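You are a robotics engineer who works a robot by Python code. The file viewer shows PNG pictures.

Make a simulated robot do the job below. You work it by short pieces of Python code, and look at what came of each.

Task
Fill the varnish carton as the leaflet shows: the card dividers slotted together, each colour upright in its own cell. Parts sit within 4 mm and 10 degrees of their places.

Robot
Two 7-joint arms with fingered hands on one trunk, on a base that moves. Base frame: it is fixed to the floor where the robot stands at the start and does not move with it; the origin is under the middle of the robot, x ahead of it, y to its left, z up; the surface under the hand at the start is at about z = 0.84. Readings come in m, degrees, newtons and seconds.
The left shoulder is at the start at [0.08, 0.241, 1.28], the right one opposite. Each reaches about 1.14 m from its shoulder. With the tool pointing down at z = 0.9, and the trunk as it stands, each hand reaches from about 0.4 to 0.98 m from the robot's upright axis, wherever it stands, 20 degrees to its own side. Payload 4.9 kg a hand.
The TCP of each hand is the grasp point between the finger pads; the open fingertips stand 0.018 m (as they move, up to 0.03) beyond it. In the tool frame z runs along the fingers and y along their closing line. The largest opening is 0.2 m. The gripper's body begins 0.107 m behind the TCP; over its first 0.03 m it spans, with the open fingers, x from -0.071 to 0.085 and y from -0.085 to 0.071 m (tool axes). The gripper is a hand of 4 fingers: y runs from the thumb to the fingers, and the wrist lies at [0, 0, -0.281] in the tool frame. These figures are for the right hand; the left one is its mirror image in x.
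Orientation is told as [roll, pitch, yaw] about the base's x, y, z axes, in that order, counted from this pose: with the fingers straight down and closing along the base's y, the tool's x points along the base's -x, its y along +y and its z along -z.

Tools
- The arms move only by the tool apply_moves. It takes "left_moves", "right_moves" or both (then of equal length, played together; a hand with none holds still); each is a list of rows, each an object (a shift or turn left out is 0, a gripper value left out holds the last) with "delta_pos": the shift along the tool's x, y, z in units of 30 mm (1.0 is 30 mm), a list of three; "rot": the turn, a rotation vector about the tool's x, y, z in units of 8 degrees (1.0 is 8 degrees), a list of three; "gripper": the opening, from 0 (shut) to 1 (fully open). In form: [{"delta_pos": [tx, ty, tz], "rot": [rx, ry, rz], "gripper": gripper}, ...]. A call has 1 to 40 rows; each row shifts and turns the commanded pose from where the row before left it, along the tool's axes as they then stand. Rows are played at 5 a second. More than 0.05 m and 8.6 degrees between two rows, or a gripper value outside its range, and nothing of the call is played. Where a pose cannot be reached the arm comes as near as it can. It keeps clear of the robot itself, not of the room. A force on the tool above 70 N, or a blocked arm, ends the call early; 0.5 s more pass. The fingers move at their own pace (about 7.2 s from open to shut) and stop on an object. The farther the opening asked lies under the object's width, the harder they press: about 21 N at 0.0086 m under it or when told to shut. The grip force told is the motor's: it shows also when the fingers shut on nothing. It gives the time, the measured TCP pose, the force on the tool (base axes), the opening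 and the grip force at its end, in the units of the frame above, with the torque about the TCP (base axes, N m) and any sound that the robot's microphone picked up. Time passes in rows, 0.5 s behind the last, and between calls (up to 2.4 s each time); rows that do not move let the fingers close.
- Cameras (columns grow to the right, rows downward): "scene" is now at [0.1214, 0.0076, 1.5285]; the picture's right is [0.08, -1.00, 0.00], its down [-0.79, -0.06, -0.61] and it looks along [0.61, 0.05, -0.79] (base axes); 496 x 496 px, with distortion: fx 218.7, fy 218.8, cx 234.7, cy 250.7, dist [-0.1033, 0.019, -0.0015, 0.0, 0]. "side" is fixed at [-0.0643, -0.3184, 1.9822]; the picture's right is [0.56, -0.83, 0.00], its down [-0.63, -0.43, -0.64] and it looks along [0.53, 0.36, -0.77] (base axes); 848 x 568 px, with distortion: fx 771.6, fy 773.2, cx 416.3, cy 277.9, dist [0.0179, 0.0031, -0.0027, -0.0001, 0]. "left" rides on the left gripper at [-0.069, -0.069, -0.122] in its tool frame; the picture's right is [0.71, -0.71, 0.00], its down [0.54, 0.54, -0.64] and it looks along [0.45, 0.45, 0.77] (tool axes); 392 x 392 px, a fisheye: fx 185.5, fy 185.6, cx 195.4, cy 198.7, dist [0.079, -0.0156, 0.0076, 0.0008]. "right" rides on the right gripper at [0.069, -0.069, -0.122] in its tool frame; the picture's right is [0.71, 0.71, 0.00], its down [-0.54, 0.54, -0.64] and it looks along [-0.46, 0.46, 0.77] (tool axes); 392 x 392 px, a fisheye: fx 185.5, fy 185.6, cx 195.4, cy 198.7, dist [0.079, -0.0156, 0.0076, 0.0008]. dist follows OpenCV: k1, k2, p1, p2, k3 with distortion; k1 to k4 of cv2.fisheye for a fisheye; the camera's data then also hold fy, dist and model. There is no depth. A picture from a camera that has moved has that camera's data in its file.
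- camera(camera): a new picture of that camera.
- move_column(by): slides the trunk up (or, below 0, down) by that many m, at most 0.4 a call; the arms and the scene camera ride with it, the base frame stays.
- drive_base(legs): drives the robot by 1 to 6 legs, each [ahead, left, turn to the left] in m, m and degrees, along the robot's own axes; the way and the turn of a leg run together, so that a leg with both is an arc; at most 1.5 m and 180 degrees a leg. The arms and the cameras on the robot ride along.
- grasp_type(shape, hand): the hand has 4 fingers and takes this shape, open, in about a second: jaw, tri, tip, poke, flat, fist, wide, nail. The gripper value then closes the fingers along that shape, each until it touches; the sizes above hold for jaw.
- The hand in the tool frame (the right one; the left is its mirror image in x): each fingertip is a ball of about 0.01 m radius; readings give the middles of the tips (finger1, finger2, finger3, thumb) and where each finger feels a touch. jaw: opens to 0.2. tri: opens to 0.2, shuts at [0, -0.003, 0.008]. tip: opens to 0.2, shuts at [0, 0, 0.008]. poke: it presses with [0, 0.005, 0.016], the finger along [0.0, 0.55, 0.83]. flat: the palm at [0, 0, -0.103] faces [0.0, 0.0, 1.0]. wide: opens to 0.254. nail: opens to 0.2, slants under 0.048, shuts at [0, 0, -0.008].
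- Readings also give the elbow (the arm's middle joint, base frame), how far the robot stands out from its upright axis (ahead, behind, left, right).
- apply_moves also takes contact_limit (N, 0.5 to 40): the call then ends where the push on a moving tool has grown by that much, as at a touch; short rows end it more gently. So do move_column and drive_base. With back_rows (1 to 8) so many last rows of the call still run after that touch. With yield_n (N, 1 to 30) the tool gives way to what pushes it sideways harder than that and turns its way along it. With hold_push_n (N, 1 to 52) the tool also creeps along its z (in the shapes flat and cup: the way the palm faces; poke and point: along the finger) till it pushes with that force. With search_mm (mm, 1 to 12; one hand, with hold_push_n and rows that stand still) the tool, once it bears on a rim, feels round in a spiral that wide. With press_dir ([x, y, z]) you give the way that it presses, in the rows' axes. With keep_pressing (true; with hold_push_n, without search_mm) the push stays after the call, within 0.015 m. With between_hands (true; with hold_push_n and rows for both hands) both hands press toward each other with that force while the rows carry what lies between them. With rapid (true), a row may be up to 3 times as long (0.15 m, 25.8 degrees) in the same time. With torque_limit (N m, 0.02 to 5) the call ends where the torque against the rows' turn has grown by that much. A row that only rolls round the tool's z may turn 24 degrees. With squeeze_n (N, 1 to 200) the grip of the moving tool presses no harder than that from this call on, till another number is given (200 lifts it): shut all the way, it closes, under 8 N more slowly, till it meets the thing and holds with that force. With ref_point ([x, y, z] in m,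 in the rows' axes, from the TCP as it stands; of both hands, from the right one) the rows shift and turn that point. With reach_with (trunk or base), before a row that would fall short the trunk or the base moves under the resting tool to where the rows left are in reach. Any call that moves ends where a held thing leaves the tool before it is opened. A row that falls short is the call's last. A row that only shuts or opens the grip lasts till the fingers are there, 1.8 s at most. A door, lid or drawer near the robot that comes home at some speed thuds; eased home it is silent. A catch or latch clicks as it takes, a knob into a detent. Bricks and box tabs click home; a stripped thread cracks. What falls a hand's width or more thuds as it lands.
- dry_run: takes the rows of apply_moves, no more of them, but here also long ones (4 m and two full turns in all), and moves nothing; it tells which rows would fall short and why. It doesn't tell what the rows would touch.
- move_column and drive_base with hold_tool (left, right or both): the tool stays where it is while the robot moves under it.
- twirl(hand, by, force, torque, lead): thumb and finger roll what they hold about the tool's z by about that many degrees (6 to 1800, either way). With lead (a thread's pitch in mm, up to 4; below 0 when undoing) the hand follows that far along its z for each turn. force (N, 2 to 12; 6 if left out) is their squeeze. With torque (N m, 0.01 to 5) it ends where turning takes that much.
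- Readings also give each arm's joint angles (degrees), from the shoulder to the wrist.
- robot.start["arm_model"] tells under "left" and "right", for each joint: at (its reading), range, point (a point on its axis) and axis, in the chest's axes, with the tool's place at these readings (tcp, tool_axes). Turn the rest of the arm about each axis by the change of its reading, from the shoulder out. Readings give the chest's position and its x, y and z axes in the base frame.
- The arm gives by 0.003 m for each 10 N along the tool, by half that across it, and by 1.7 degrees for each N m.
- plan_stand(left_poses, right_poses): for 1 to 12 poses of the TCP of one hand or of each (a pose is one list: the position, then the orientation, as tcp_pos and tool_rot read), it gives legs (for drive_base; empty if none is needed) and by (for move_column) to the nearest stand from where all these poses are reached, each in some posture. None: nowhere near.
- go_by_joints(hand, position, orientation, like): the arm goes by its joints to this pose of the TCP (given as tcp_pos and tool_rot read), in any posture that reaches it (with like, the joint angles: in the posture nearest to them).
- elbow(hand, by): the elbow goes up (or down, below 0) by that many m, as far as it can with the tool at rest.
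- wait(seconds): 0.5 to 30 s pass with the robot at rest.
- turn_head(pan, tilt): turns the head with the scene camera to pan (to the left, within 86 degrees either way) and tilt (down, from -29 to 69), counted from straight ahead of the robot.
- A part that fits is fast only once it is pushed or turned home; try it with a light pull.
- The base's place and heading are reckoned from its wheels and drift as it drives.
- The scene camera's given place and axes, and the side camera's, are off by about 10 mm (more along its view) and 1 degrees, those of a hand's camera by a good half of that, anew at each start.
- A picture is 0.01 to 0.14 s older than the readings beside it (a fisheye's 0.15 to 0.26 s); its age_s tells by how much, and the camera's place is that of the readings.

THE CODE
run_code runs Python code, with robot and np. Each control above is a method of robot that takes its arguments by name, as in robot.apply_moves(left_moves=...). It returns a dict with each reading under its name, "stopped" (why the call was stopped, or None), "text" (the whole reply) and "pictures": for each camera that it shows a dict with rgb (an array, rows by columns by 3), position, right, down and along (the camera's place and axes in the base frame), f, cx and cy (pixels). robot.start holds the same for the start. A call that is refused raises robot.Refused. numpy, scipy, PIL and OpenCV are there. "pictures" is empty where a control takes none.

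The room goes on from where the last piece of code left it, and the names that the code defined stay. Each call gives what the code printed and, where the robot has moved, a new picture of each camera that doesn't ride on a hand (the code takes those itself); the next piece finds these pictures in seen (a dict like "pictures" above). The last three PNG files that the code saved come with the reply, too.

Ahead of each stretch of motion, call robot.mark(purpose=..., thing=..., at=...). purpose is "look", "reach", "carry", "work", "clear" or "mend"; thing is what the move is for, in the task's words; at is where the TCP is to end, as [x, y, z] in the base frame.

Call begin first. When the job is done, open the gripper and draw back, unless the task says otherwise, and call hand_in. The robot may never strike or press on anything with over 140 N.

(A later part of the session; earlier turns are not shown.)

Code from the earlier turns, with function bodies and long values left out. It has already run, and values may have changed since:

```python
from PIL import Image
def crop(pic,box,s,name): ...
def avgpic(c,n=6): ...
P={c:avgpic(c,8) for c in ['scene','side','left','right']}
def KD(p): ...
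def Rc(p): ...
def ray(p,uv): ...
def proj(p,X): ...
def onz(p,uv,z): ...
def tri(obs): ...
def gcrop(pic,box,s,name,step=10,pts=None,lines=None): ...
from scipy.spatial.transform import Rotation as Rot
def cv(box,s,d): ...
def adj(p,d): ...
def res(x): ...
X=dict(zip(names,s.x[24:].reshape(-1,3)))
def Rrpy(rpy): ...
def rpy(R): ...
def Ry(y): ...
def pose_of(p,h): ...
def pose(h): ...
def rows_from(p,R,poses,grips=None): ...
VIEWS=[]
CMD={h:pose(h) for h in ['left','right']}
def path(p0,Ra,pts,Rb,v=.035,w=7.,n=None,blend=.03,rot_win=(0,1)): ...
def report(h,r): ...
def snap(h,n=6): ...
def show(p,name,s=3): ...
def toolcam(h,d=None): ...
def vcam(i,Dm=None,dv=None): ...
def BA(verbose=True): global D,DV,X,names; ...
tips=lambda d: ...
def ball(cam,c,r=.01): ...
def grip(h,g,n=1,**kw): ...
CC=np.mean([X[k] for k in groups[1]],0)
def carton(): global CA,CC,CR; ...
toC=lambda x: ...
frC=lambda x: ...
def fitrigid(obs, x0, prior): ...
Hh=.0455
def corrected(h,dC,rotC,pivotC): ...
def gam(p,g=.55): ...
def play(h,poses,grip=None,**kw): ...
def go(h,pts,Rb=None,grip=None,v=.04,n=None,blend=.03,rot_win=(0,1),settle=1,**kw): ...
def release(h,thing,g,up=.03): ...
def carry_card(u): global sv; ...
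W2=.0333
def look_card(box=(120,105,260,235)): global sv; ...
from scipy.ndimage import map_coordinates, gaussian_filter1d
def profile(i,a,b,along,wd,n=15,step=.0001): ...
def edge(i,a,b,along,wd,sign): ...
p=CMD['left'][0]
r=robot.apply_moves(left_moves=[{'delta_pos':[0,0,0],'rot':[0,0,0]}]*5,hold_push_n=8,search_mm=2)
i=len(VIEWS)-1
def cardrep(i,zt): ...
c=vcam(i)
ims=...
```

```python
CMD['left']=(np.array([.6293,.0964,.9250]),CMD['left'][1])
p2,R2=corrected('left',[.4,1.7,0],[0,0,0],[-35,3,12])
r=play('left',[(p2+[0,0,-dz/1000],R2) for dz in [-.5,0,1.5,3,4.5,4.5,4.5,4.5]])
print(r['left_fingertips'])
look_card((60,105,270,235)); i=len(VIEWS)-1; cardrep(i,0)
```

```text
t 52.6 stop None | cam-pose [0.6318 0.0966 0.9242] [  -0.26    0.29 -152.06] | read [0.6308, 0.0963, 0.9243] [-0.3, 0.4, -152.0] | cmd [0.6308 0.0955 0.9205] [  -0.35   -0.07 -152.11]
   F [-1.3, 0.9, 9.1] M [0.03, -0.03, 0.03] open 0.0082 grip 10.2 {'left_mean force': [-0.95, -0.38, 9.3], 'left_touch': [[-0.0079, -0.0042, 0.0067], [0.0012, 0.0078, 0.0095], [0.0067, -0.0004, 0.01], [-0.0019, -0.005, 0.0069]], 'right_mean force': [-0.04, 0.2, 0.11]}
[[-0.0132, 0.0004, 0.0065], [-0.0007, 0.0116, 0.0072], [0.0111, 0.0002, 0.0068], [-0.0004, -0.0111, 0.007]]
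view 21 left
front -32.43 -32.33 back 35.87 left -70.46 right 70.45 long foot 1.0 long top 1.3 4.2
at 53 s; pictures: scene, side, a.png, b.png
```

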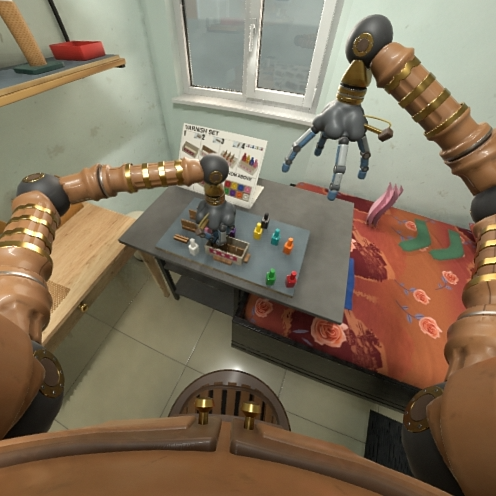

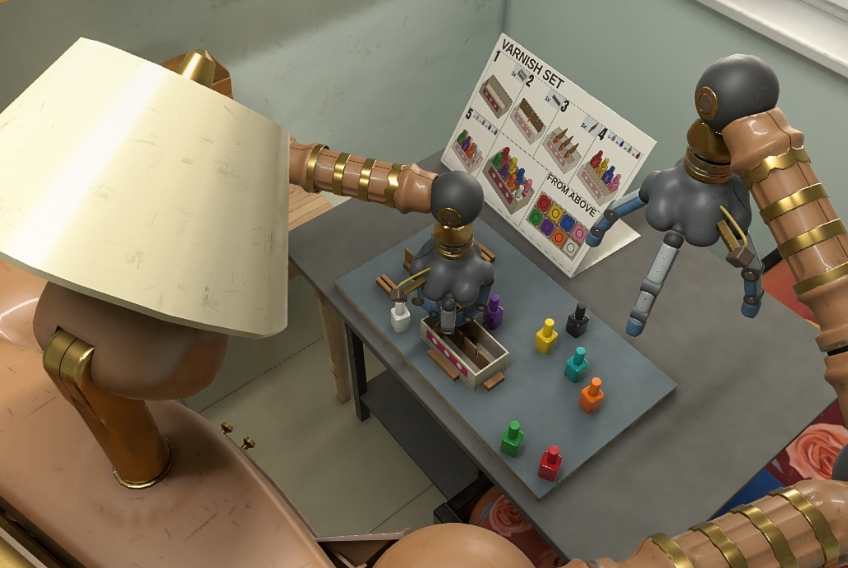

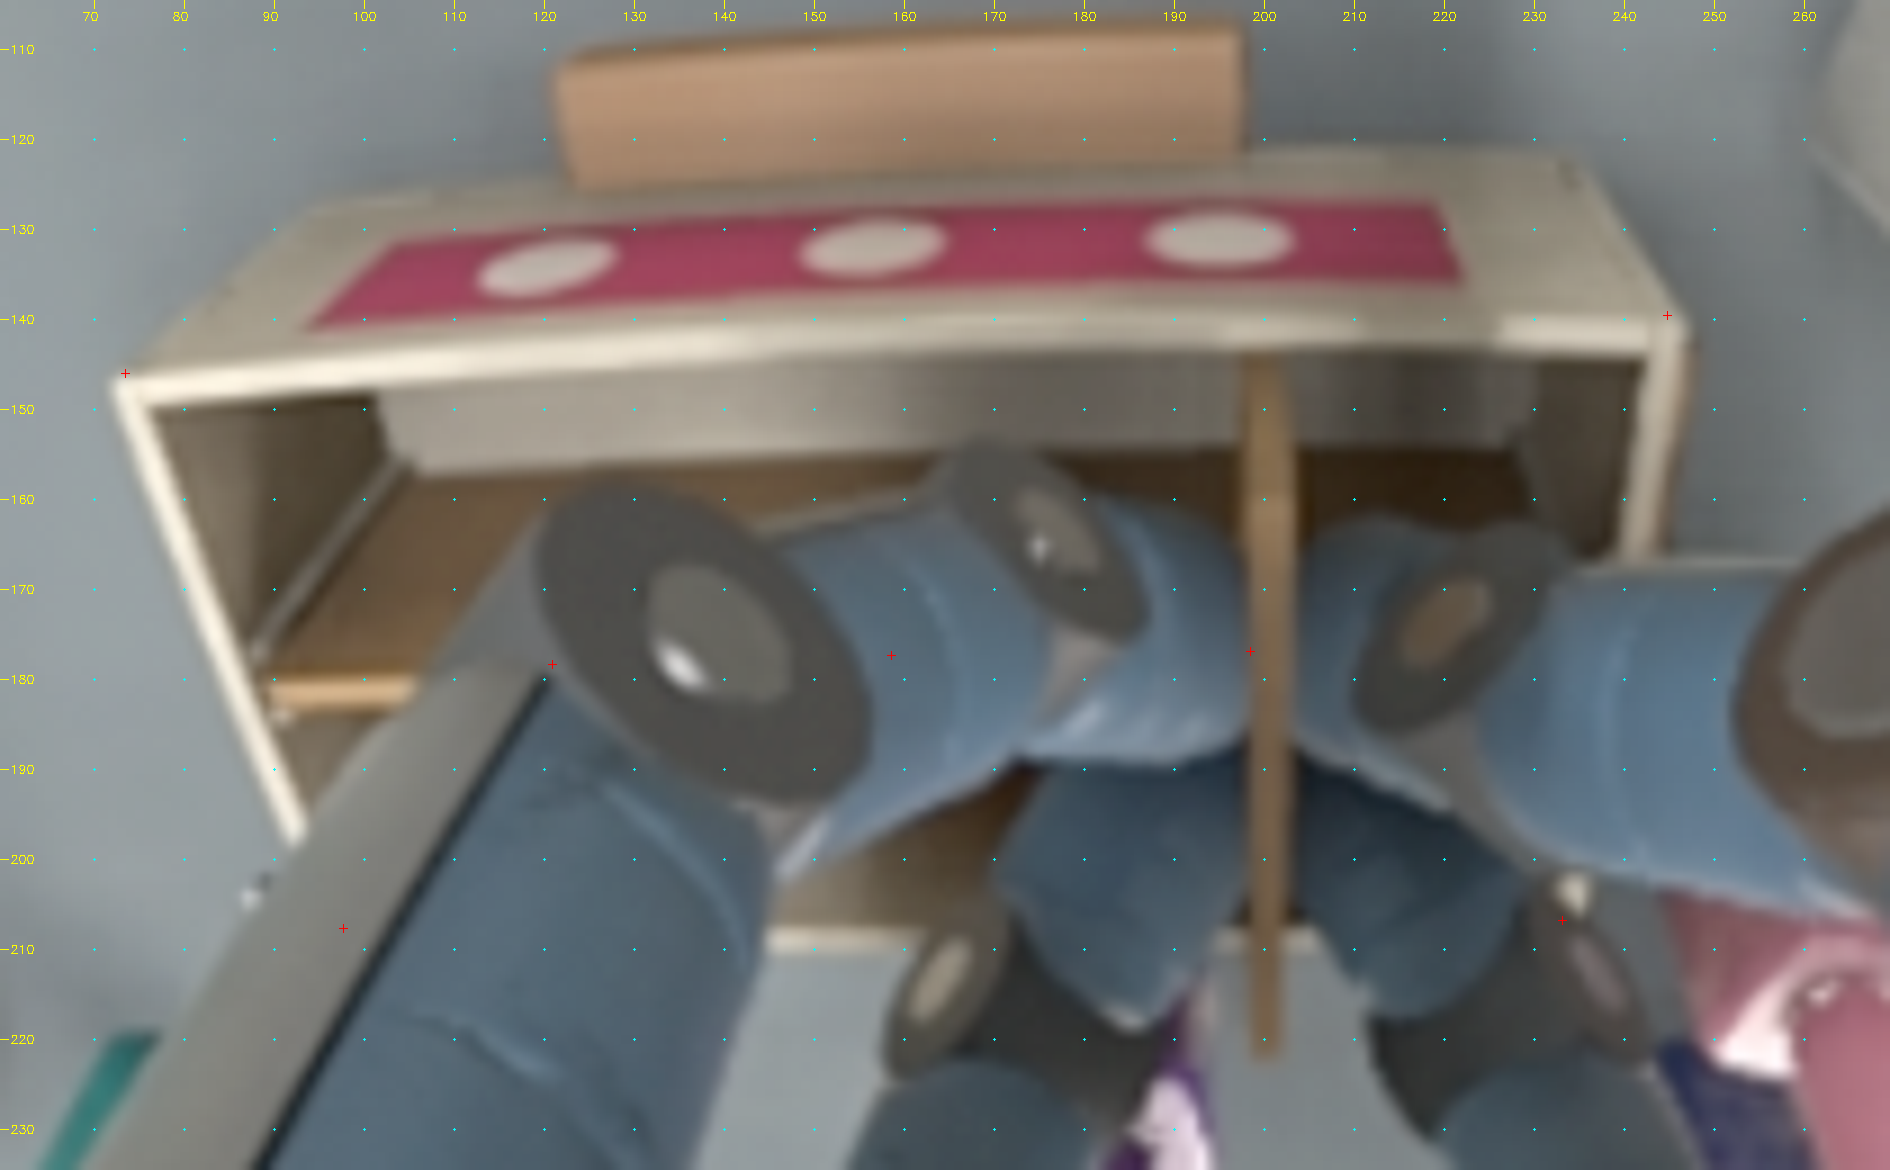

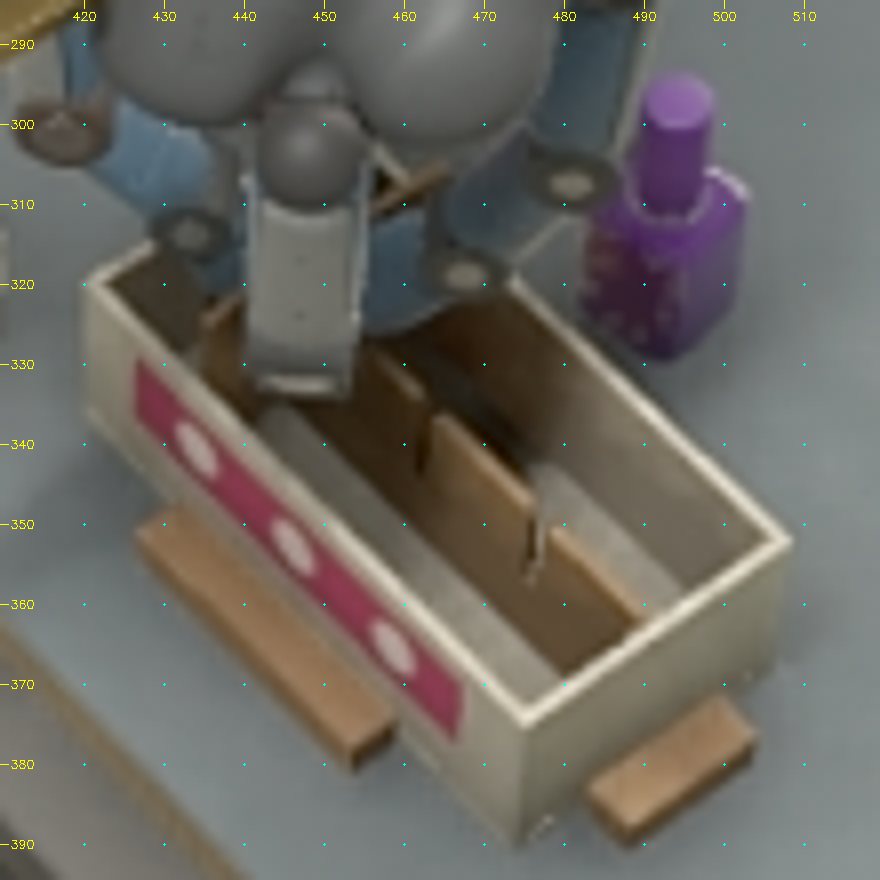

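```python
p,R=CMD['left']; p=p+[0,0,.0048]
robot.mark(purpose='clear',thing='short card divider',at=p.tolist())
r=play('left',[(p,R)]*4,[None,None,.08,.08])
look_card((60,105,270,235))
```

```text
t 54.5 stop None | cam-pose [0.6308 0.0964 0.9247] [  -0.32    0.29 -152.06] | read [0.629, 0.0974, 0.9249] [-0.4, 0.2, -152.1] | cmd [0.6308 0.0955 0.9253] [  -0.35   -0.07 -152.11]
   F [0.0, 0.2, -0.4] M [-0.01, 0.01, 0.03] open 0.016 grip 0.2 {'left_mean force': [0.0, -0.1, 0.61], 'right_mean force': [-0.02, 0.08, 0.11]}
view 22 left
at 54 s; pictures: scene, side, a.png, b.png
```

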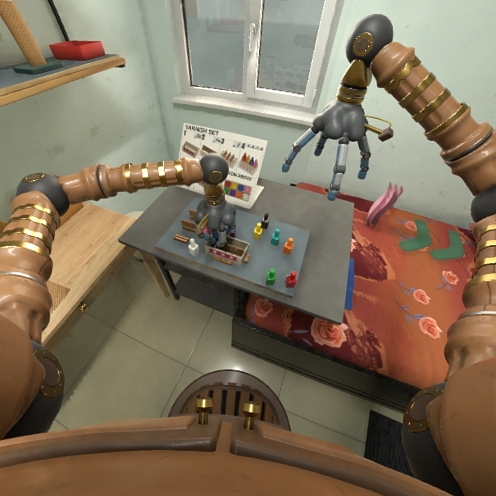

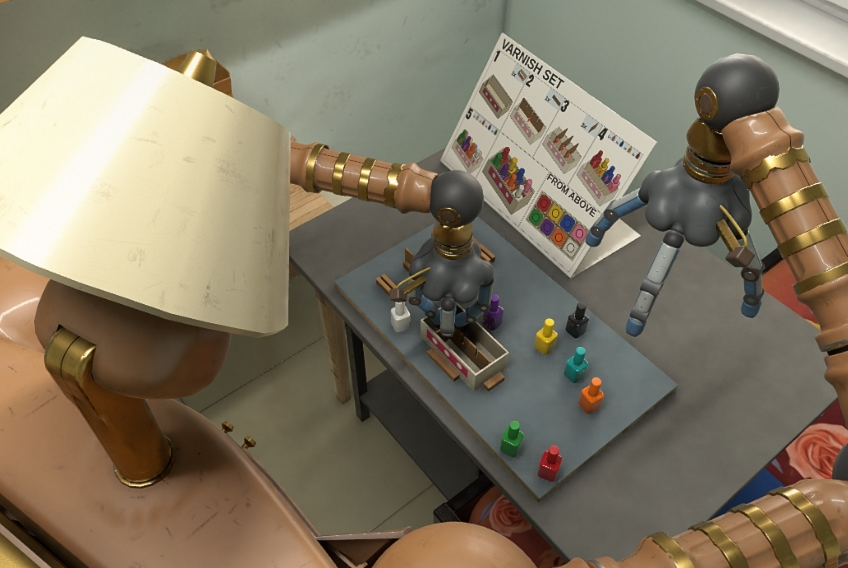

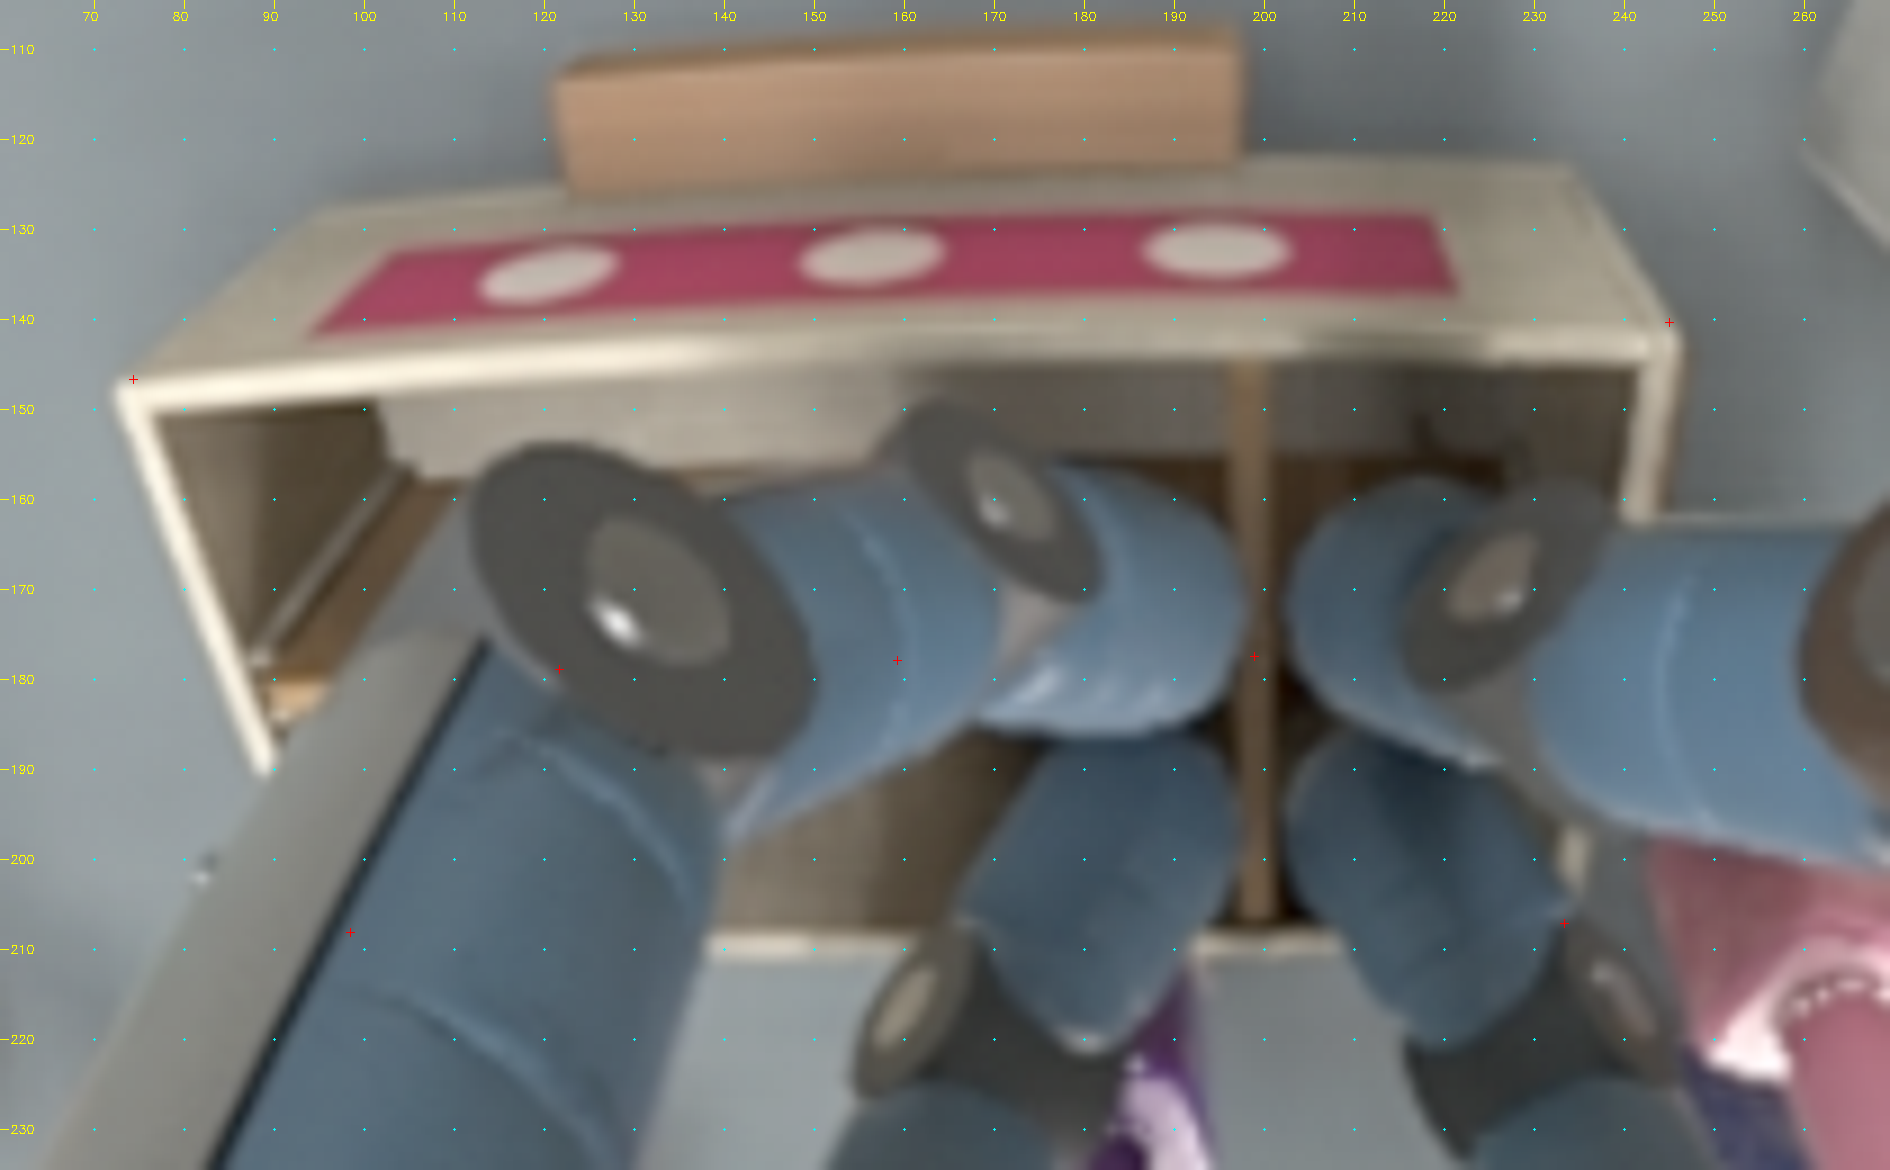

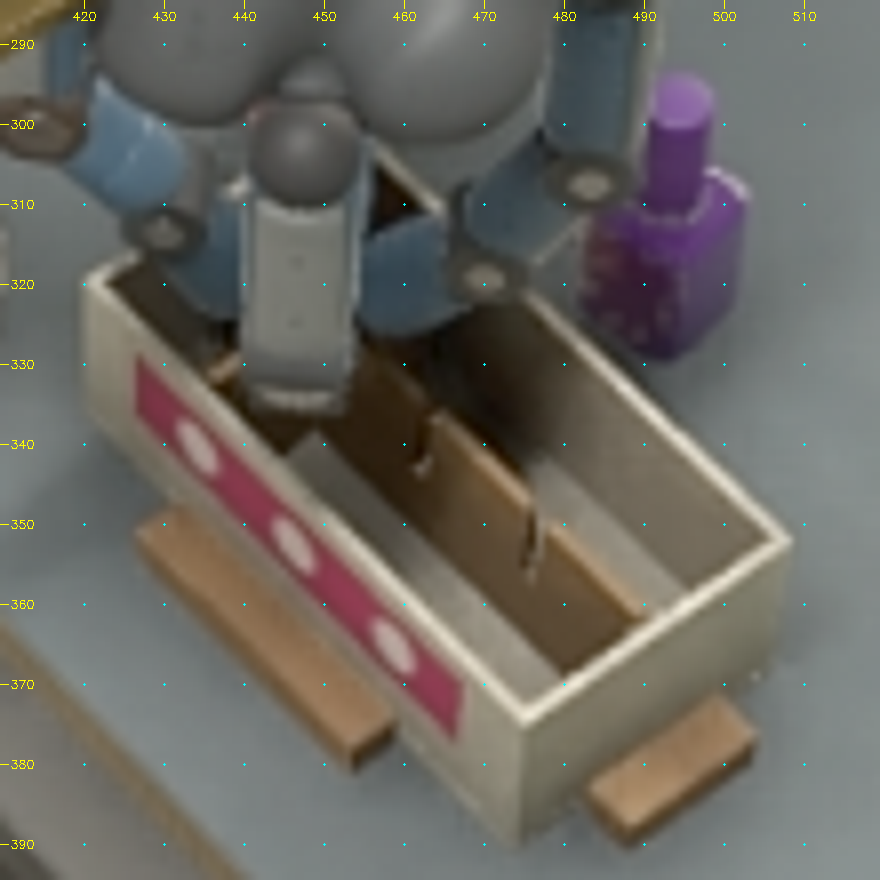

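```python
def reach_card(k):
    S=(X[k+'l']+X[k+'r'])/2; T=np.array([S[0]+.0012,S[1]+.0015,.901])
    robot.mark(purpose='reach',thing='short card divider',at=T.tolist())
    p=CMD['left'][0]
    r=go('left',[[p[0],p[1],.97],[T[0],T[1],.97],T],-62.3,grip=.15,blend=.03,rot_win=(.06,.86))
    v=snap('left'); i=len(VIEWS)-1
    gcrop(gam(v,.7),(150,110,250,240),7,'a.png',pts=proj(vcam(i),[X[k+'l'],X[k+'r']]))
    sv=avgpic('side'); gcrop(gam(sv,.7),(400,270,530,400),7,'b.png')
    p,R=pose('left'); print('card rel',(S-p)@CR*1000)
    return r
r=reach_card('s2')
```

```text
t 58.8 stop None | cam-pose [0.7285 0.2336 0.9018] [  0.15  -0.18 -62.27] | read [0.727, 0.234, 0.9028] [0.2, -0.3, -62.3] | cmd [0.7278 0.2327 0.901 ] [  0.    0.  -62.3]
   F [0.3, -0.4, 0.4] M [0.01, -0.01, 0.02] open 0.0316 grip 0.0 {}
view 23 left
card rel [ 2.8994 -1.1409 -1.9607]
at 59 s; pictures: scene, side, a.png, b.png
```

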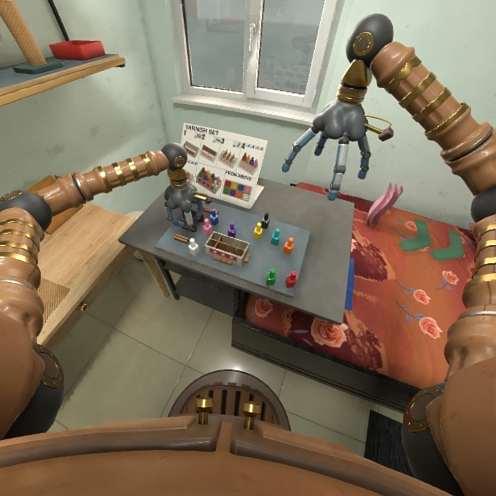

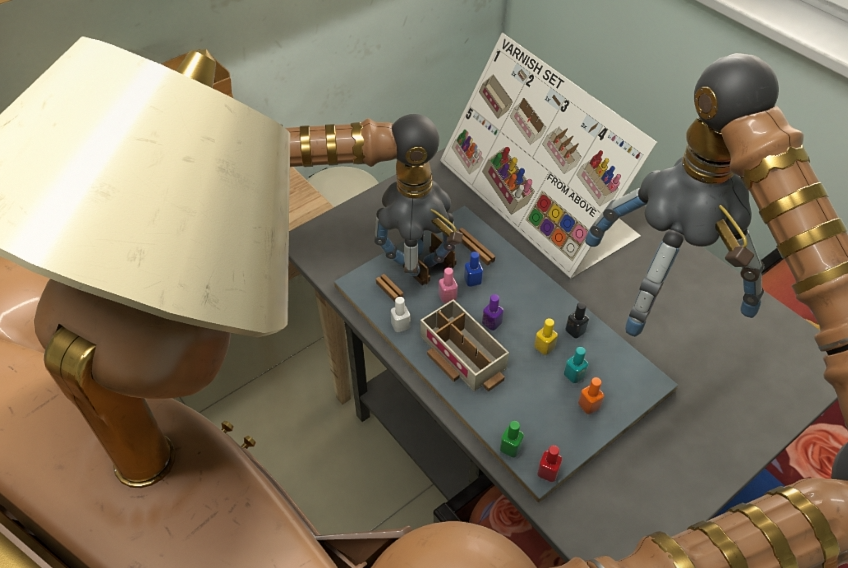

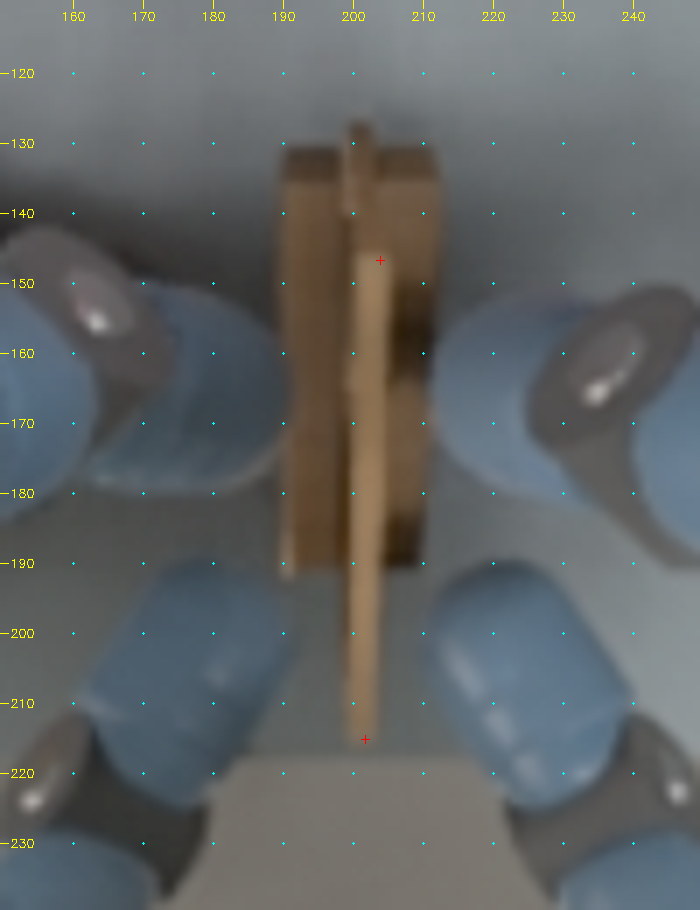

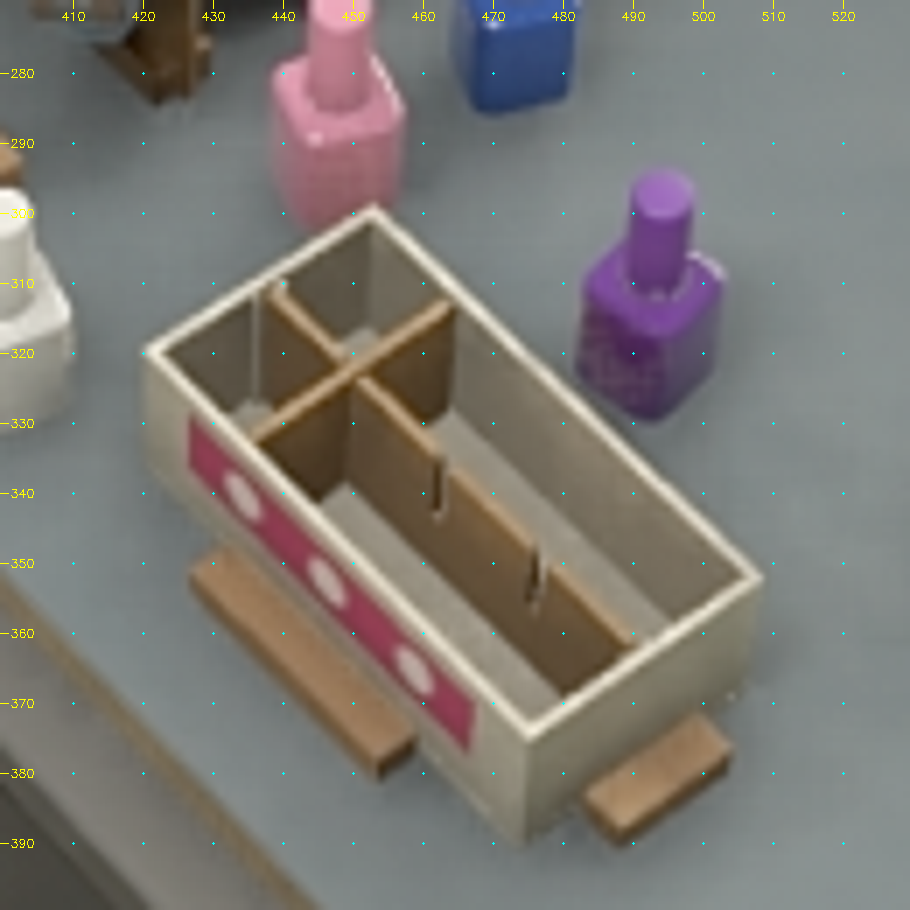

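```python
p2,R2=corrected('left',[2,-.7,-.5],[0,0,0],[0,0,0])
r=play('left',[(p2,R2)]*2,[.13,0],squeeze_n=10)
v=snap('left'); gcrop(gam(v,.7),(160,115,240,235),8,'c.png',step=5)
if 'left_touch' in r and r['left_finger_force']>6: r=carry_card(0.0005)
```

```text
t 60.7 stop None | cam-pose [0.7262 0.2312 0.9006] [  0.21  -0.19 -62.26] | read [0.7257, 0.2321, 0.9006] [0.2, -0.3, -62.3] | cmd [0.7265 0.2309 0.9005] [  0.    0.  -62.3]
   F [0.3, 0.0, -0.3] M [-0.01, -0.03, -0.01] open 0.0076 grip 10.2 {'left_touch': [[-0.0057, -0.0016, 0.0075], [0.0023, 0.0064, 0.0068], [0.0074, 0.0026, 0.0071], [-0.0031, -0.0071, 0.0079]]}
view 24 left
t 65.3 stop None | cam-pose [0.6206 0.0591 0.9614] [  -0.04    0.1  -152.04] | read [0.6207, 0.0594, 0.9624] [0.0, 0.1, -152.1] | cmd [0.6214 0.0601 0.962 ] [   0.      0.   -152.09]
   F [0.3, -0.6, 0.1] M [0.0, -0.01, -0.02] open 0.0074 grip 9.9 {'left_touch': [[-0.0055, -0.0023, 0.0074], [0.0017, 0.0077, 0.0081], [0.0072, 0.0039, 0.0082], [-0.0045, -0.0067, 0.0066]]}
view 25 left
at 65 s; pictures: scene, side, c.png, a.png, b.png
```

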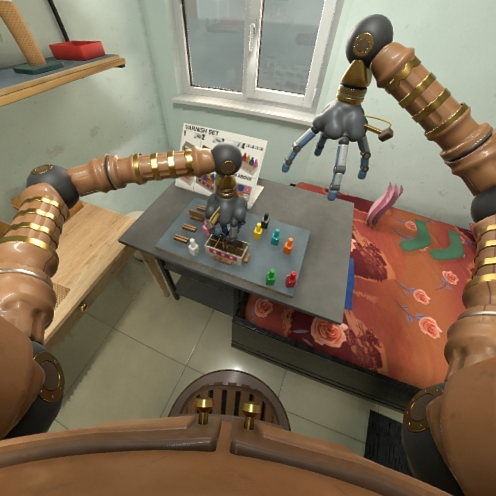

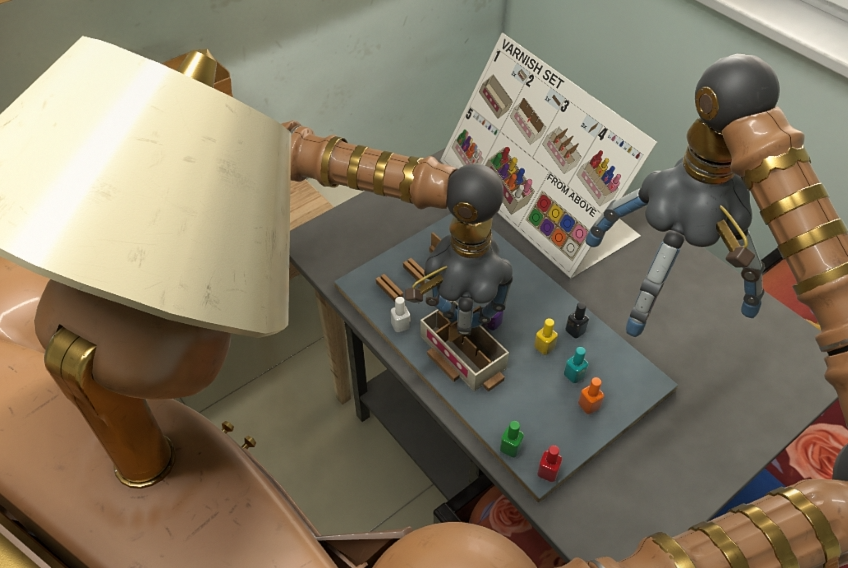

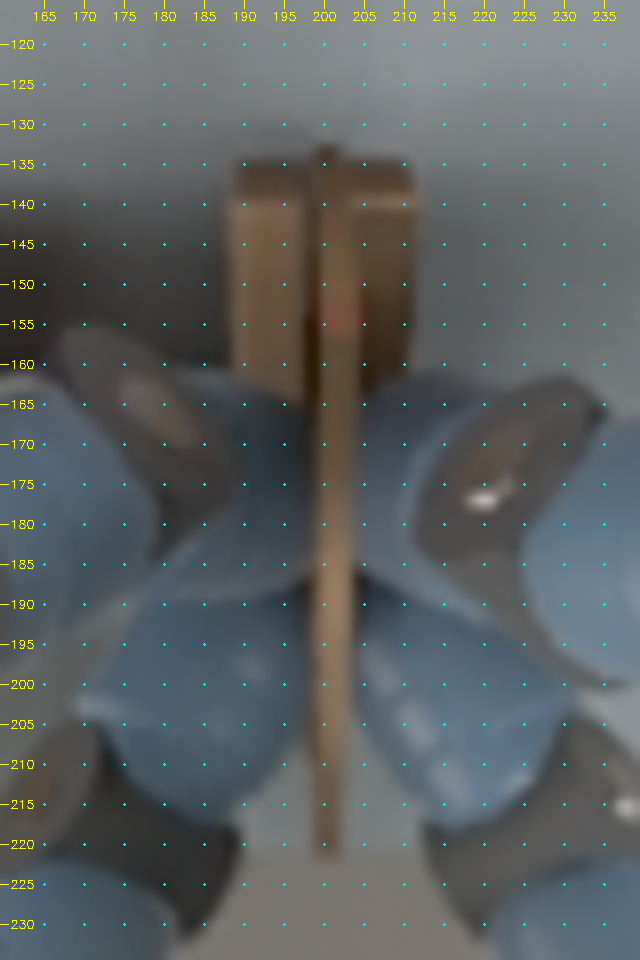

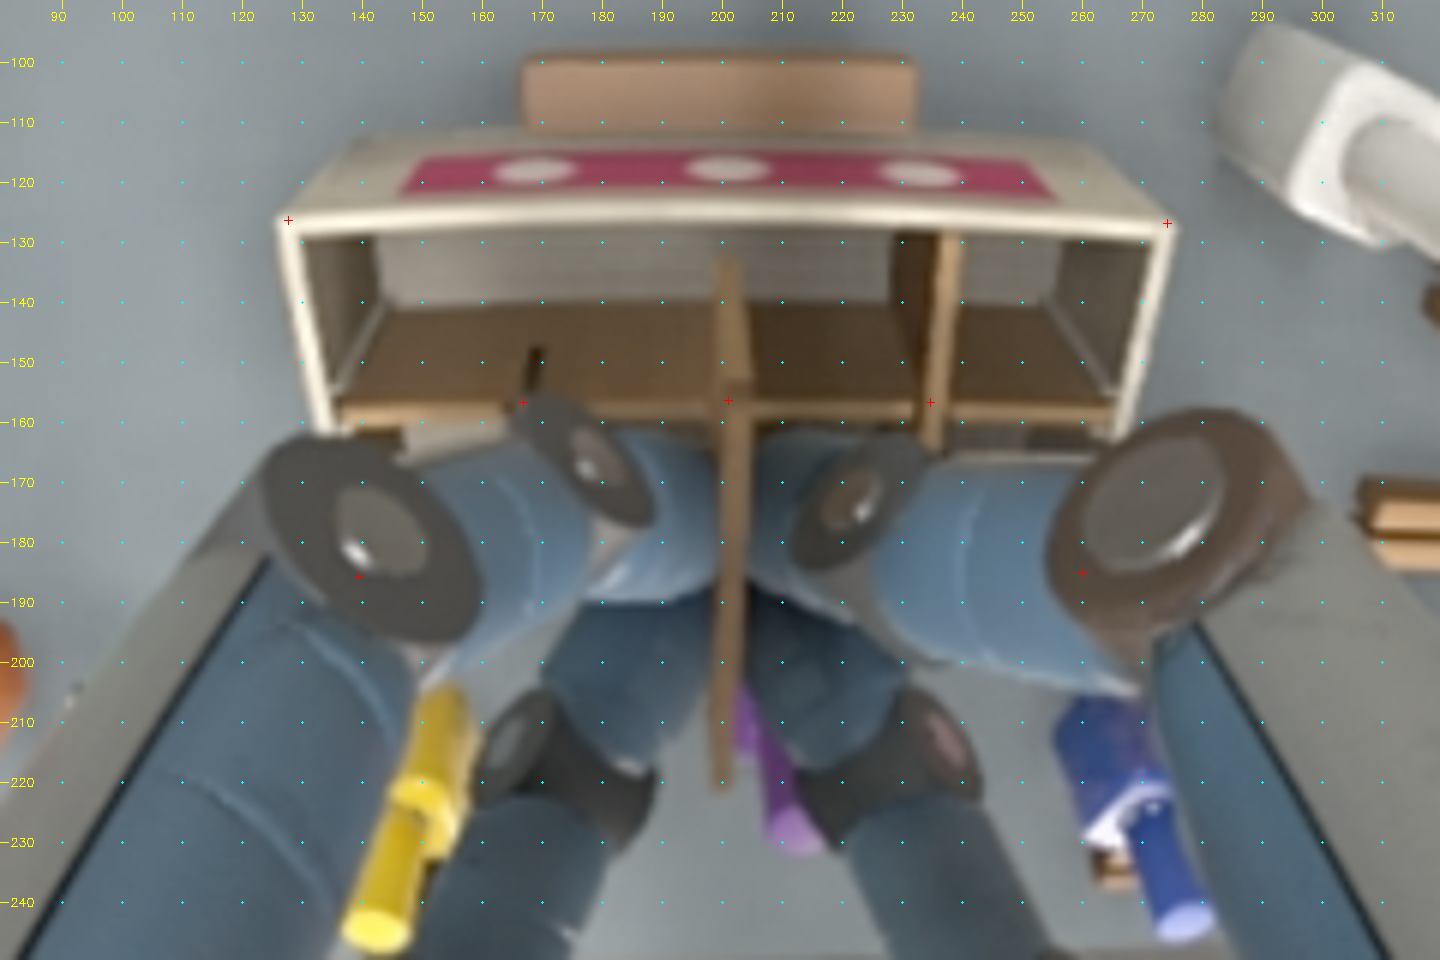

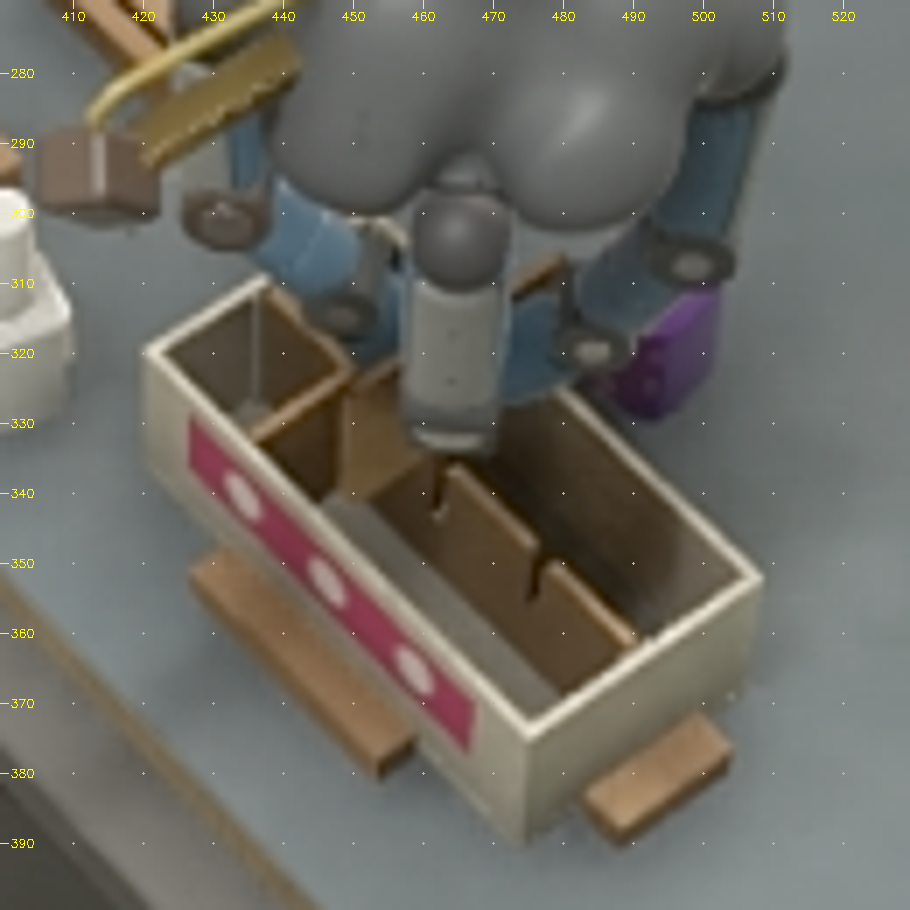

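```python
def cardfit(i,bn,tn,tf):
    c=vcam(i); t=toC(pose_of(VIEWS[i],'left')[0])
    x=fitrigid([(c,[0,-W2,-Hh],bn,.4),(c,[0,W2,0],tf,.4),(c,[0,-W2,0],tn,.4)],np.array([t[0],0,t[2]+.001,0,0,0]),np.array([.01,.01,.003,.02,.02,.03]))
    print('bottom',(Rot.from_rotvec(x[3:]).apply([[0,-W2,-Hh],[0,0,-Hh],[0,W2,-Hh]])+x[:3])*1000); return x
i=25; c=vcam(i)
x=cardfit(i,[200.6,132.4],[202.4,153.0],[199.9,221.6])
print('front',edge(i,[-20,-37,0],[-20,-30,0],[1,0,0],10,-1),edge(i,[20,-37,0],[20,-30,0],[1,0,0],10,-1),'left',edge(i,[-74,-20,0],[-66,-20,0],[0,1,0],8,-1),'right',edge(i,[66,-20,0],[74,-20,0],[0,1,0],8,1))
print('long top',edge(i,[-18,-3,-1],[-18,3,-1],[1,0,0],8,1),edge(i,[-18,1,-1],[-18,6,-1],[1,0,0],8,-1),'foot',edge(i,[18,-4,-47],[18,5,-47],[1,0,0],9,-1))
print(toC(onz(c,[[235.4,158.1],[136.2,159.2],[265.1,158.4]],CC[2]-.001))*1000,toC(onz(c,[[168.9,148.3]],CC[2]-.025))*1000)
gcrop(gam(VIEWS[i],.7),(160,120,245,170),16,'a.png',step=5)
```

```text
pos mm [ 1.9  0.5 57.5] rot [ 1.84  0.34 -0.54] +- [0.2 0.5 0.9] [0.47 0.51 0.38] res [-0.1 -0.5  0.1 -0.2  0.   0.5  0.   0.1  0.1  1.6  0.3 -0.3]
bottom [[  1.3264 -31.2758  11.0067]
 [  1.6417   2.0056  12.0733]
 [  1.957   35.287   13.1398]]
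front -33.14 -33.35 left -70.05 right 70.35
long top -0.4 2.9 foot -0.5
[[-36.6227   1.2689  -1.    ]
 [ 69.1764   1.5332  -1.    ]
 [-69.9317   0.5214  -1.    ]] [[ 36.2008   1.2116 -25.    ]]
at 65 s; pictures: a.png
```

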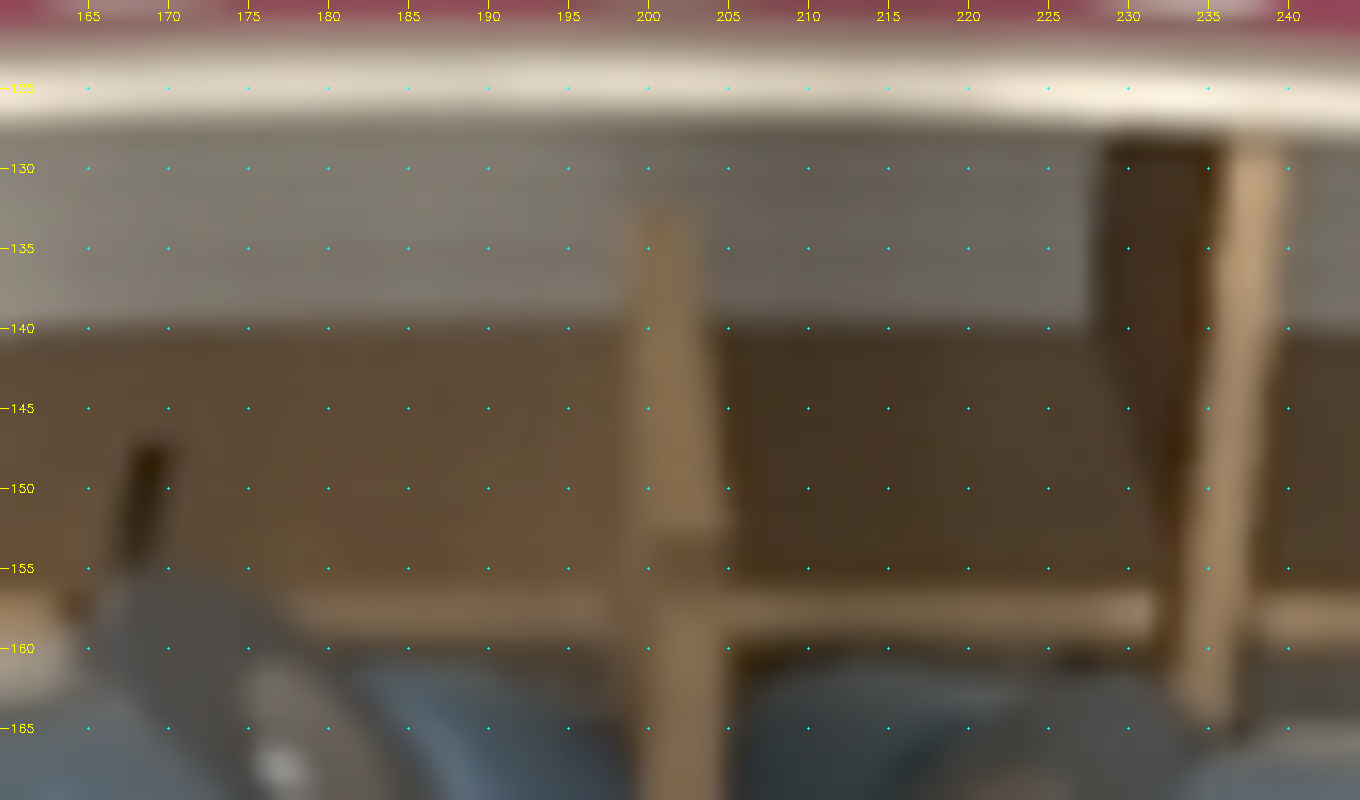

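```python
def lower_card(d,rot,u):
    p2,R2=corrected('left',d,rot,[u,0,12]); z0=p2[2]; tot=(z0-.9262)*1000
    r=play('left',[(p2+[0,0,-dz/1000],R2) for dz in [4,8,12,16,20,24,28,32,tot-1,tot]],contact_limit=2.5)
    look_card((100,105,300,235)); return r
r=lower_card([-1.8,0,0],[-.4,0,.5],0)
```

```text
t 67.6 stop None | cam-pose [0.6211 0.0625 0.9253] [  -0.31   -0.36 -151.6 ] | read [0.6186, 0.0641, 0.9263] [-0.3, -0.5, -151.5] | cmd [0.6222 0.0617 0.9262] [  -0.28   -0.28 -151.59]
   F [0.0, 0.6, -0.5] M [0.01, 0.01, 0.01] open 0.0068 grip 10.1 {'left_touch': [[-0.0068, -0.0019, 0.0079], [0.0005, 0.0076, 0.0083], [0.0076, 0.0037, 0.0075], [-0.0032, -0.0071, 0.0073]]}
view 26 left
at 68 s; pictures: scene, side, a.png, b.png
```

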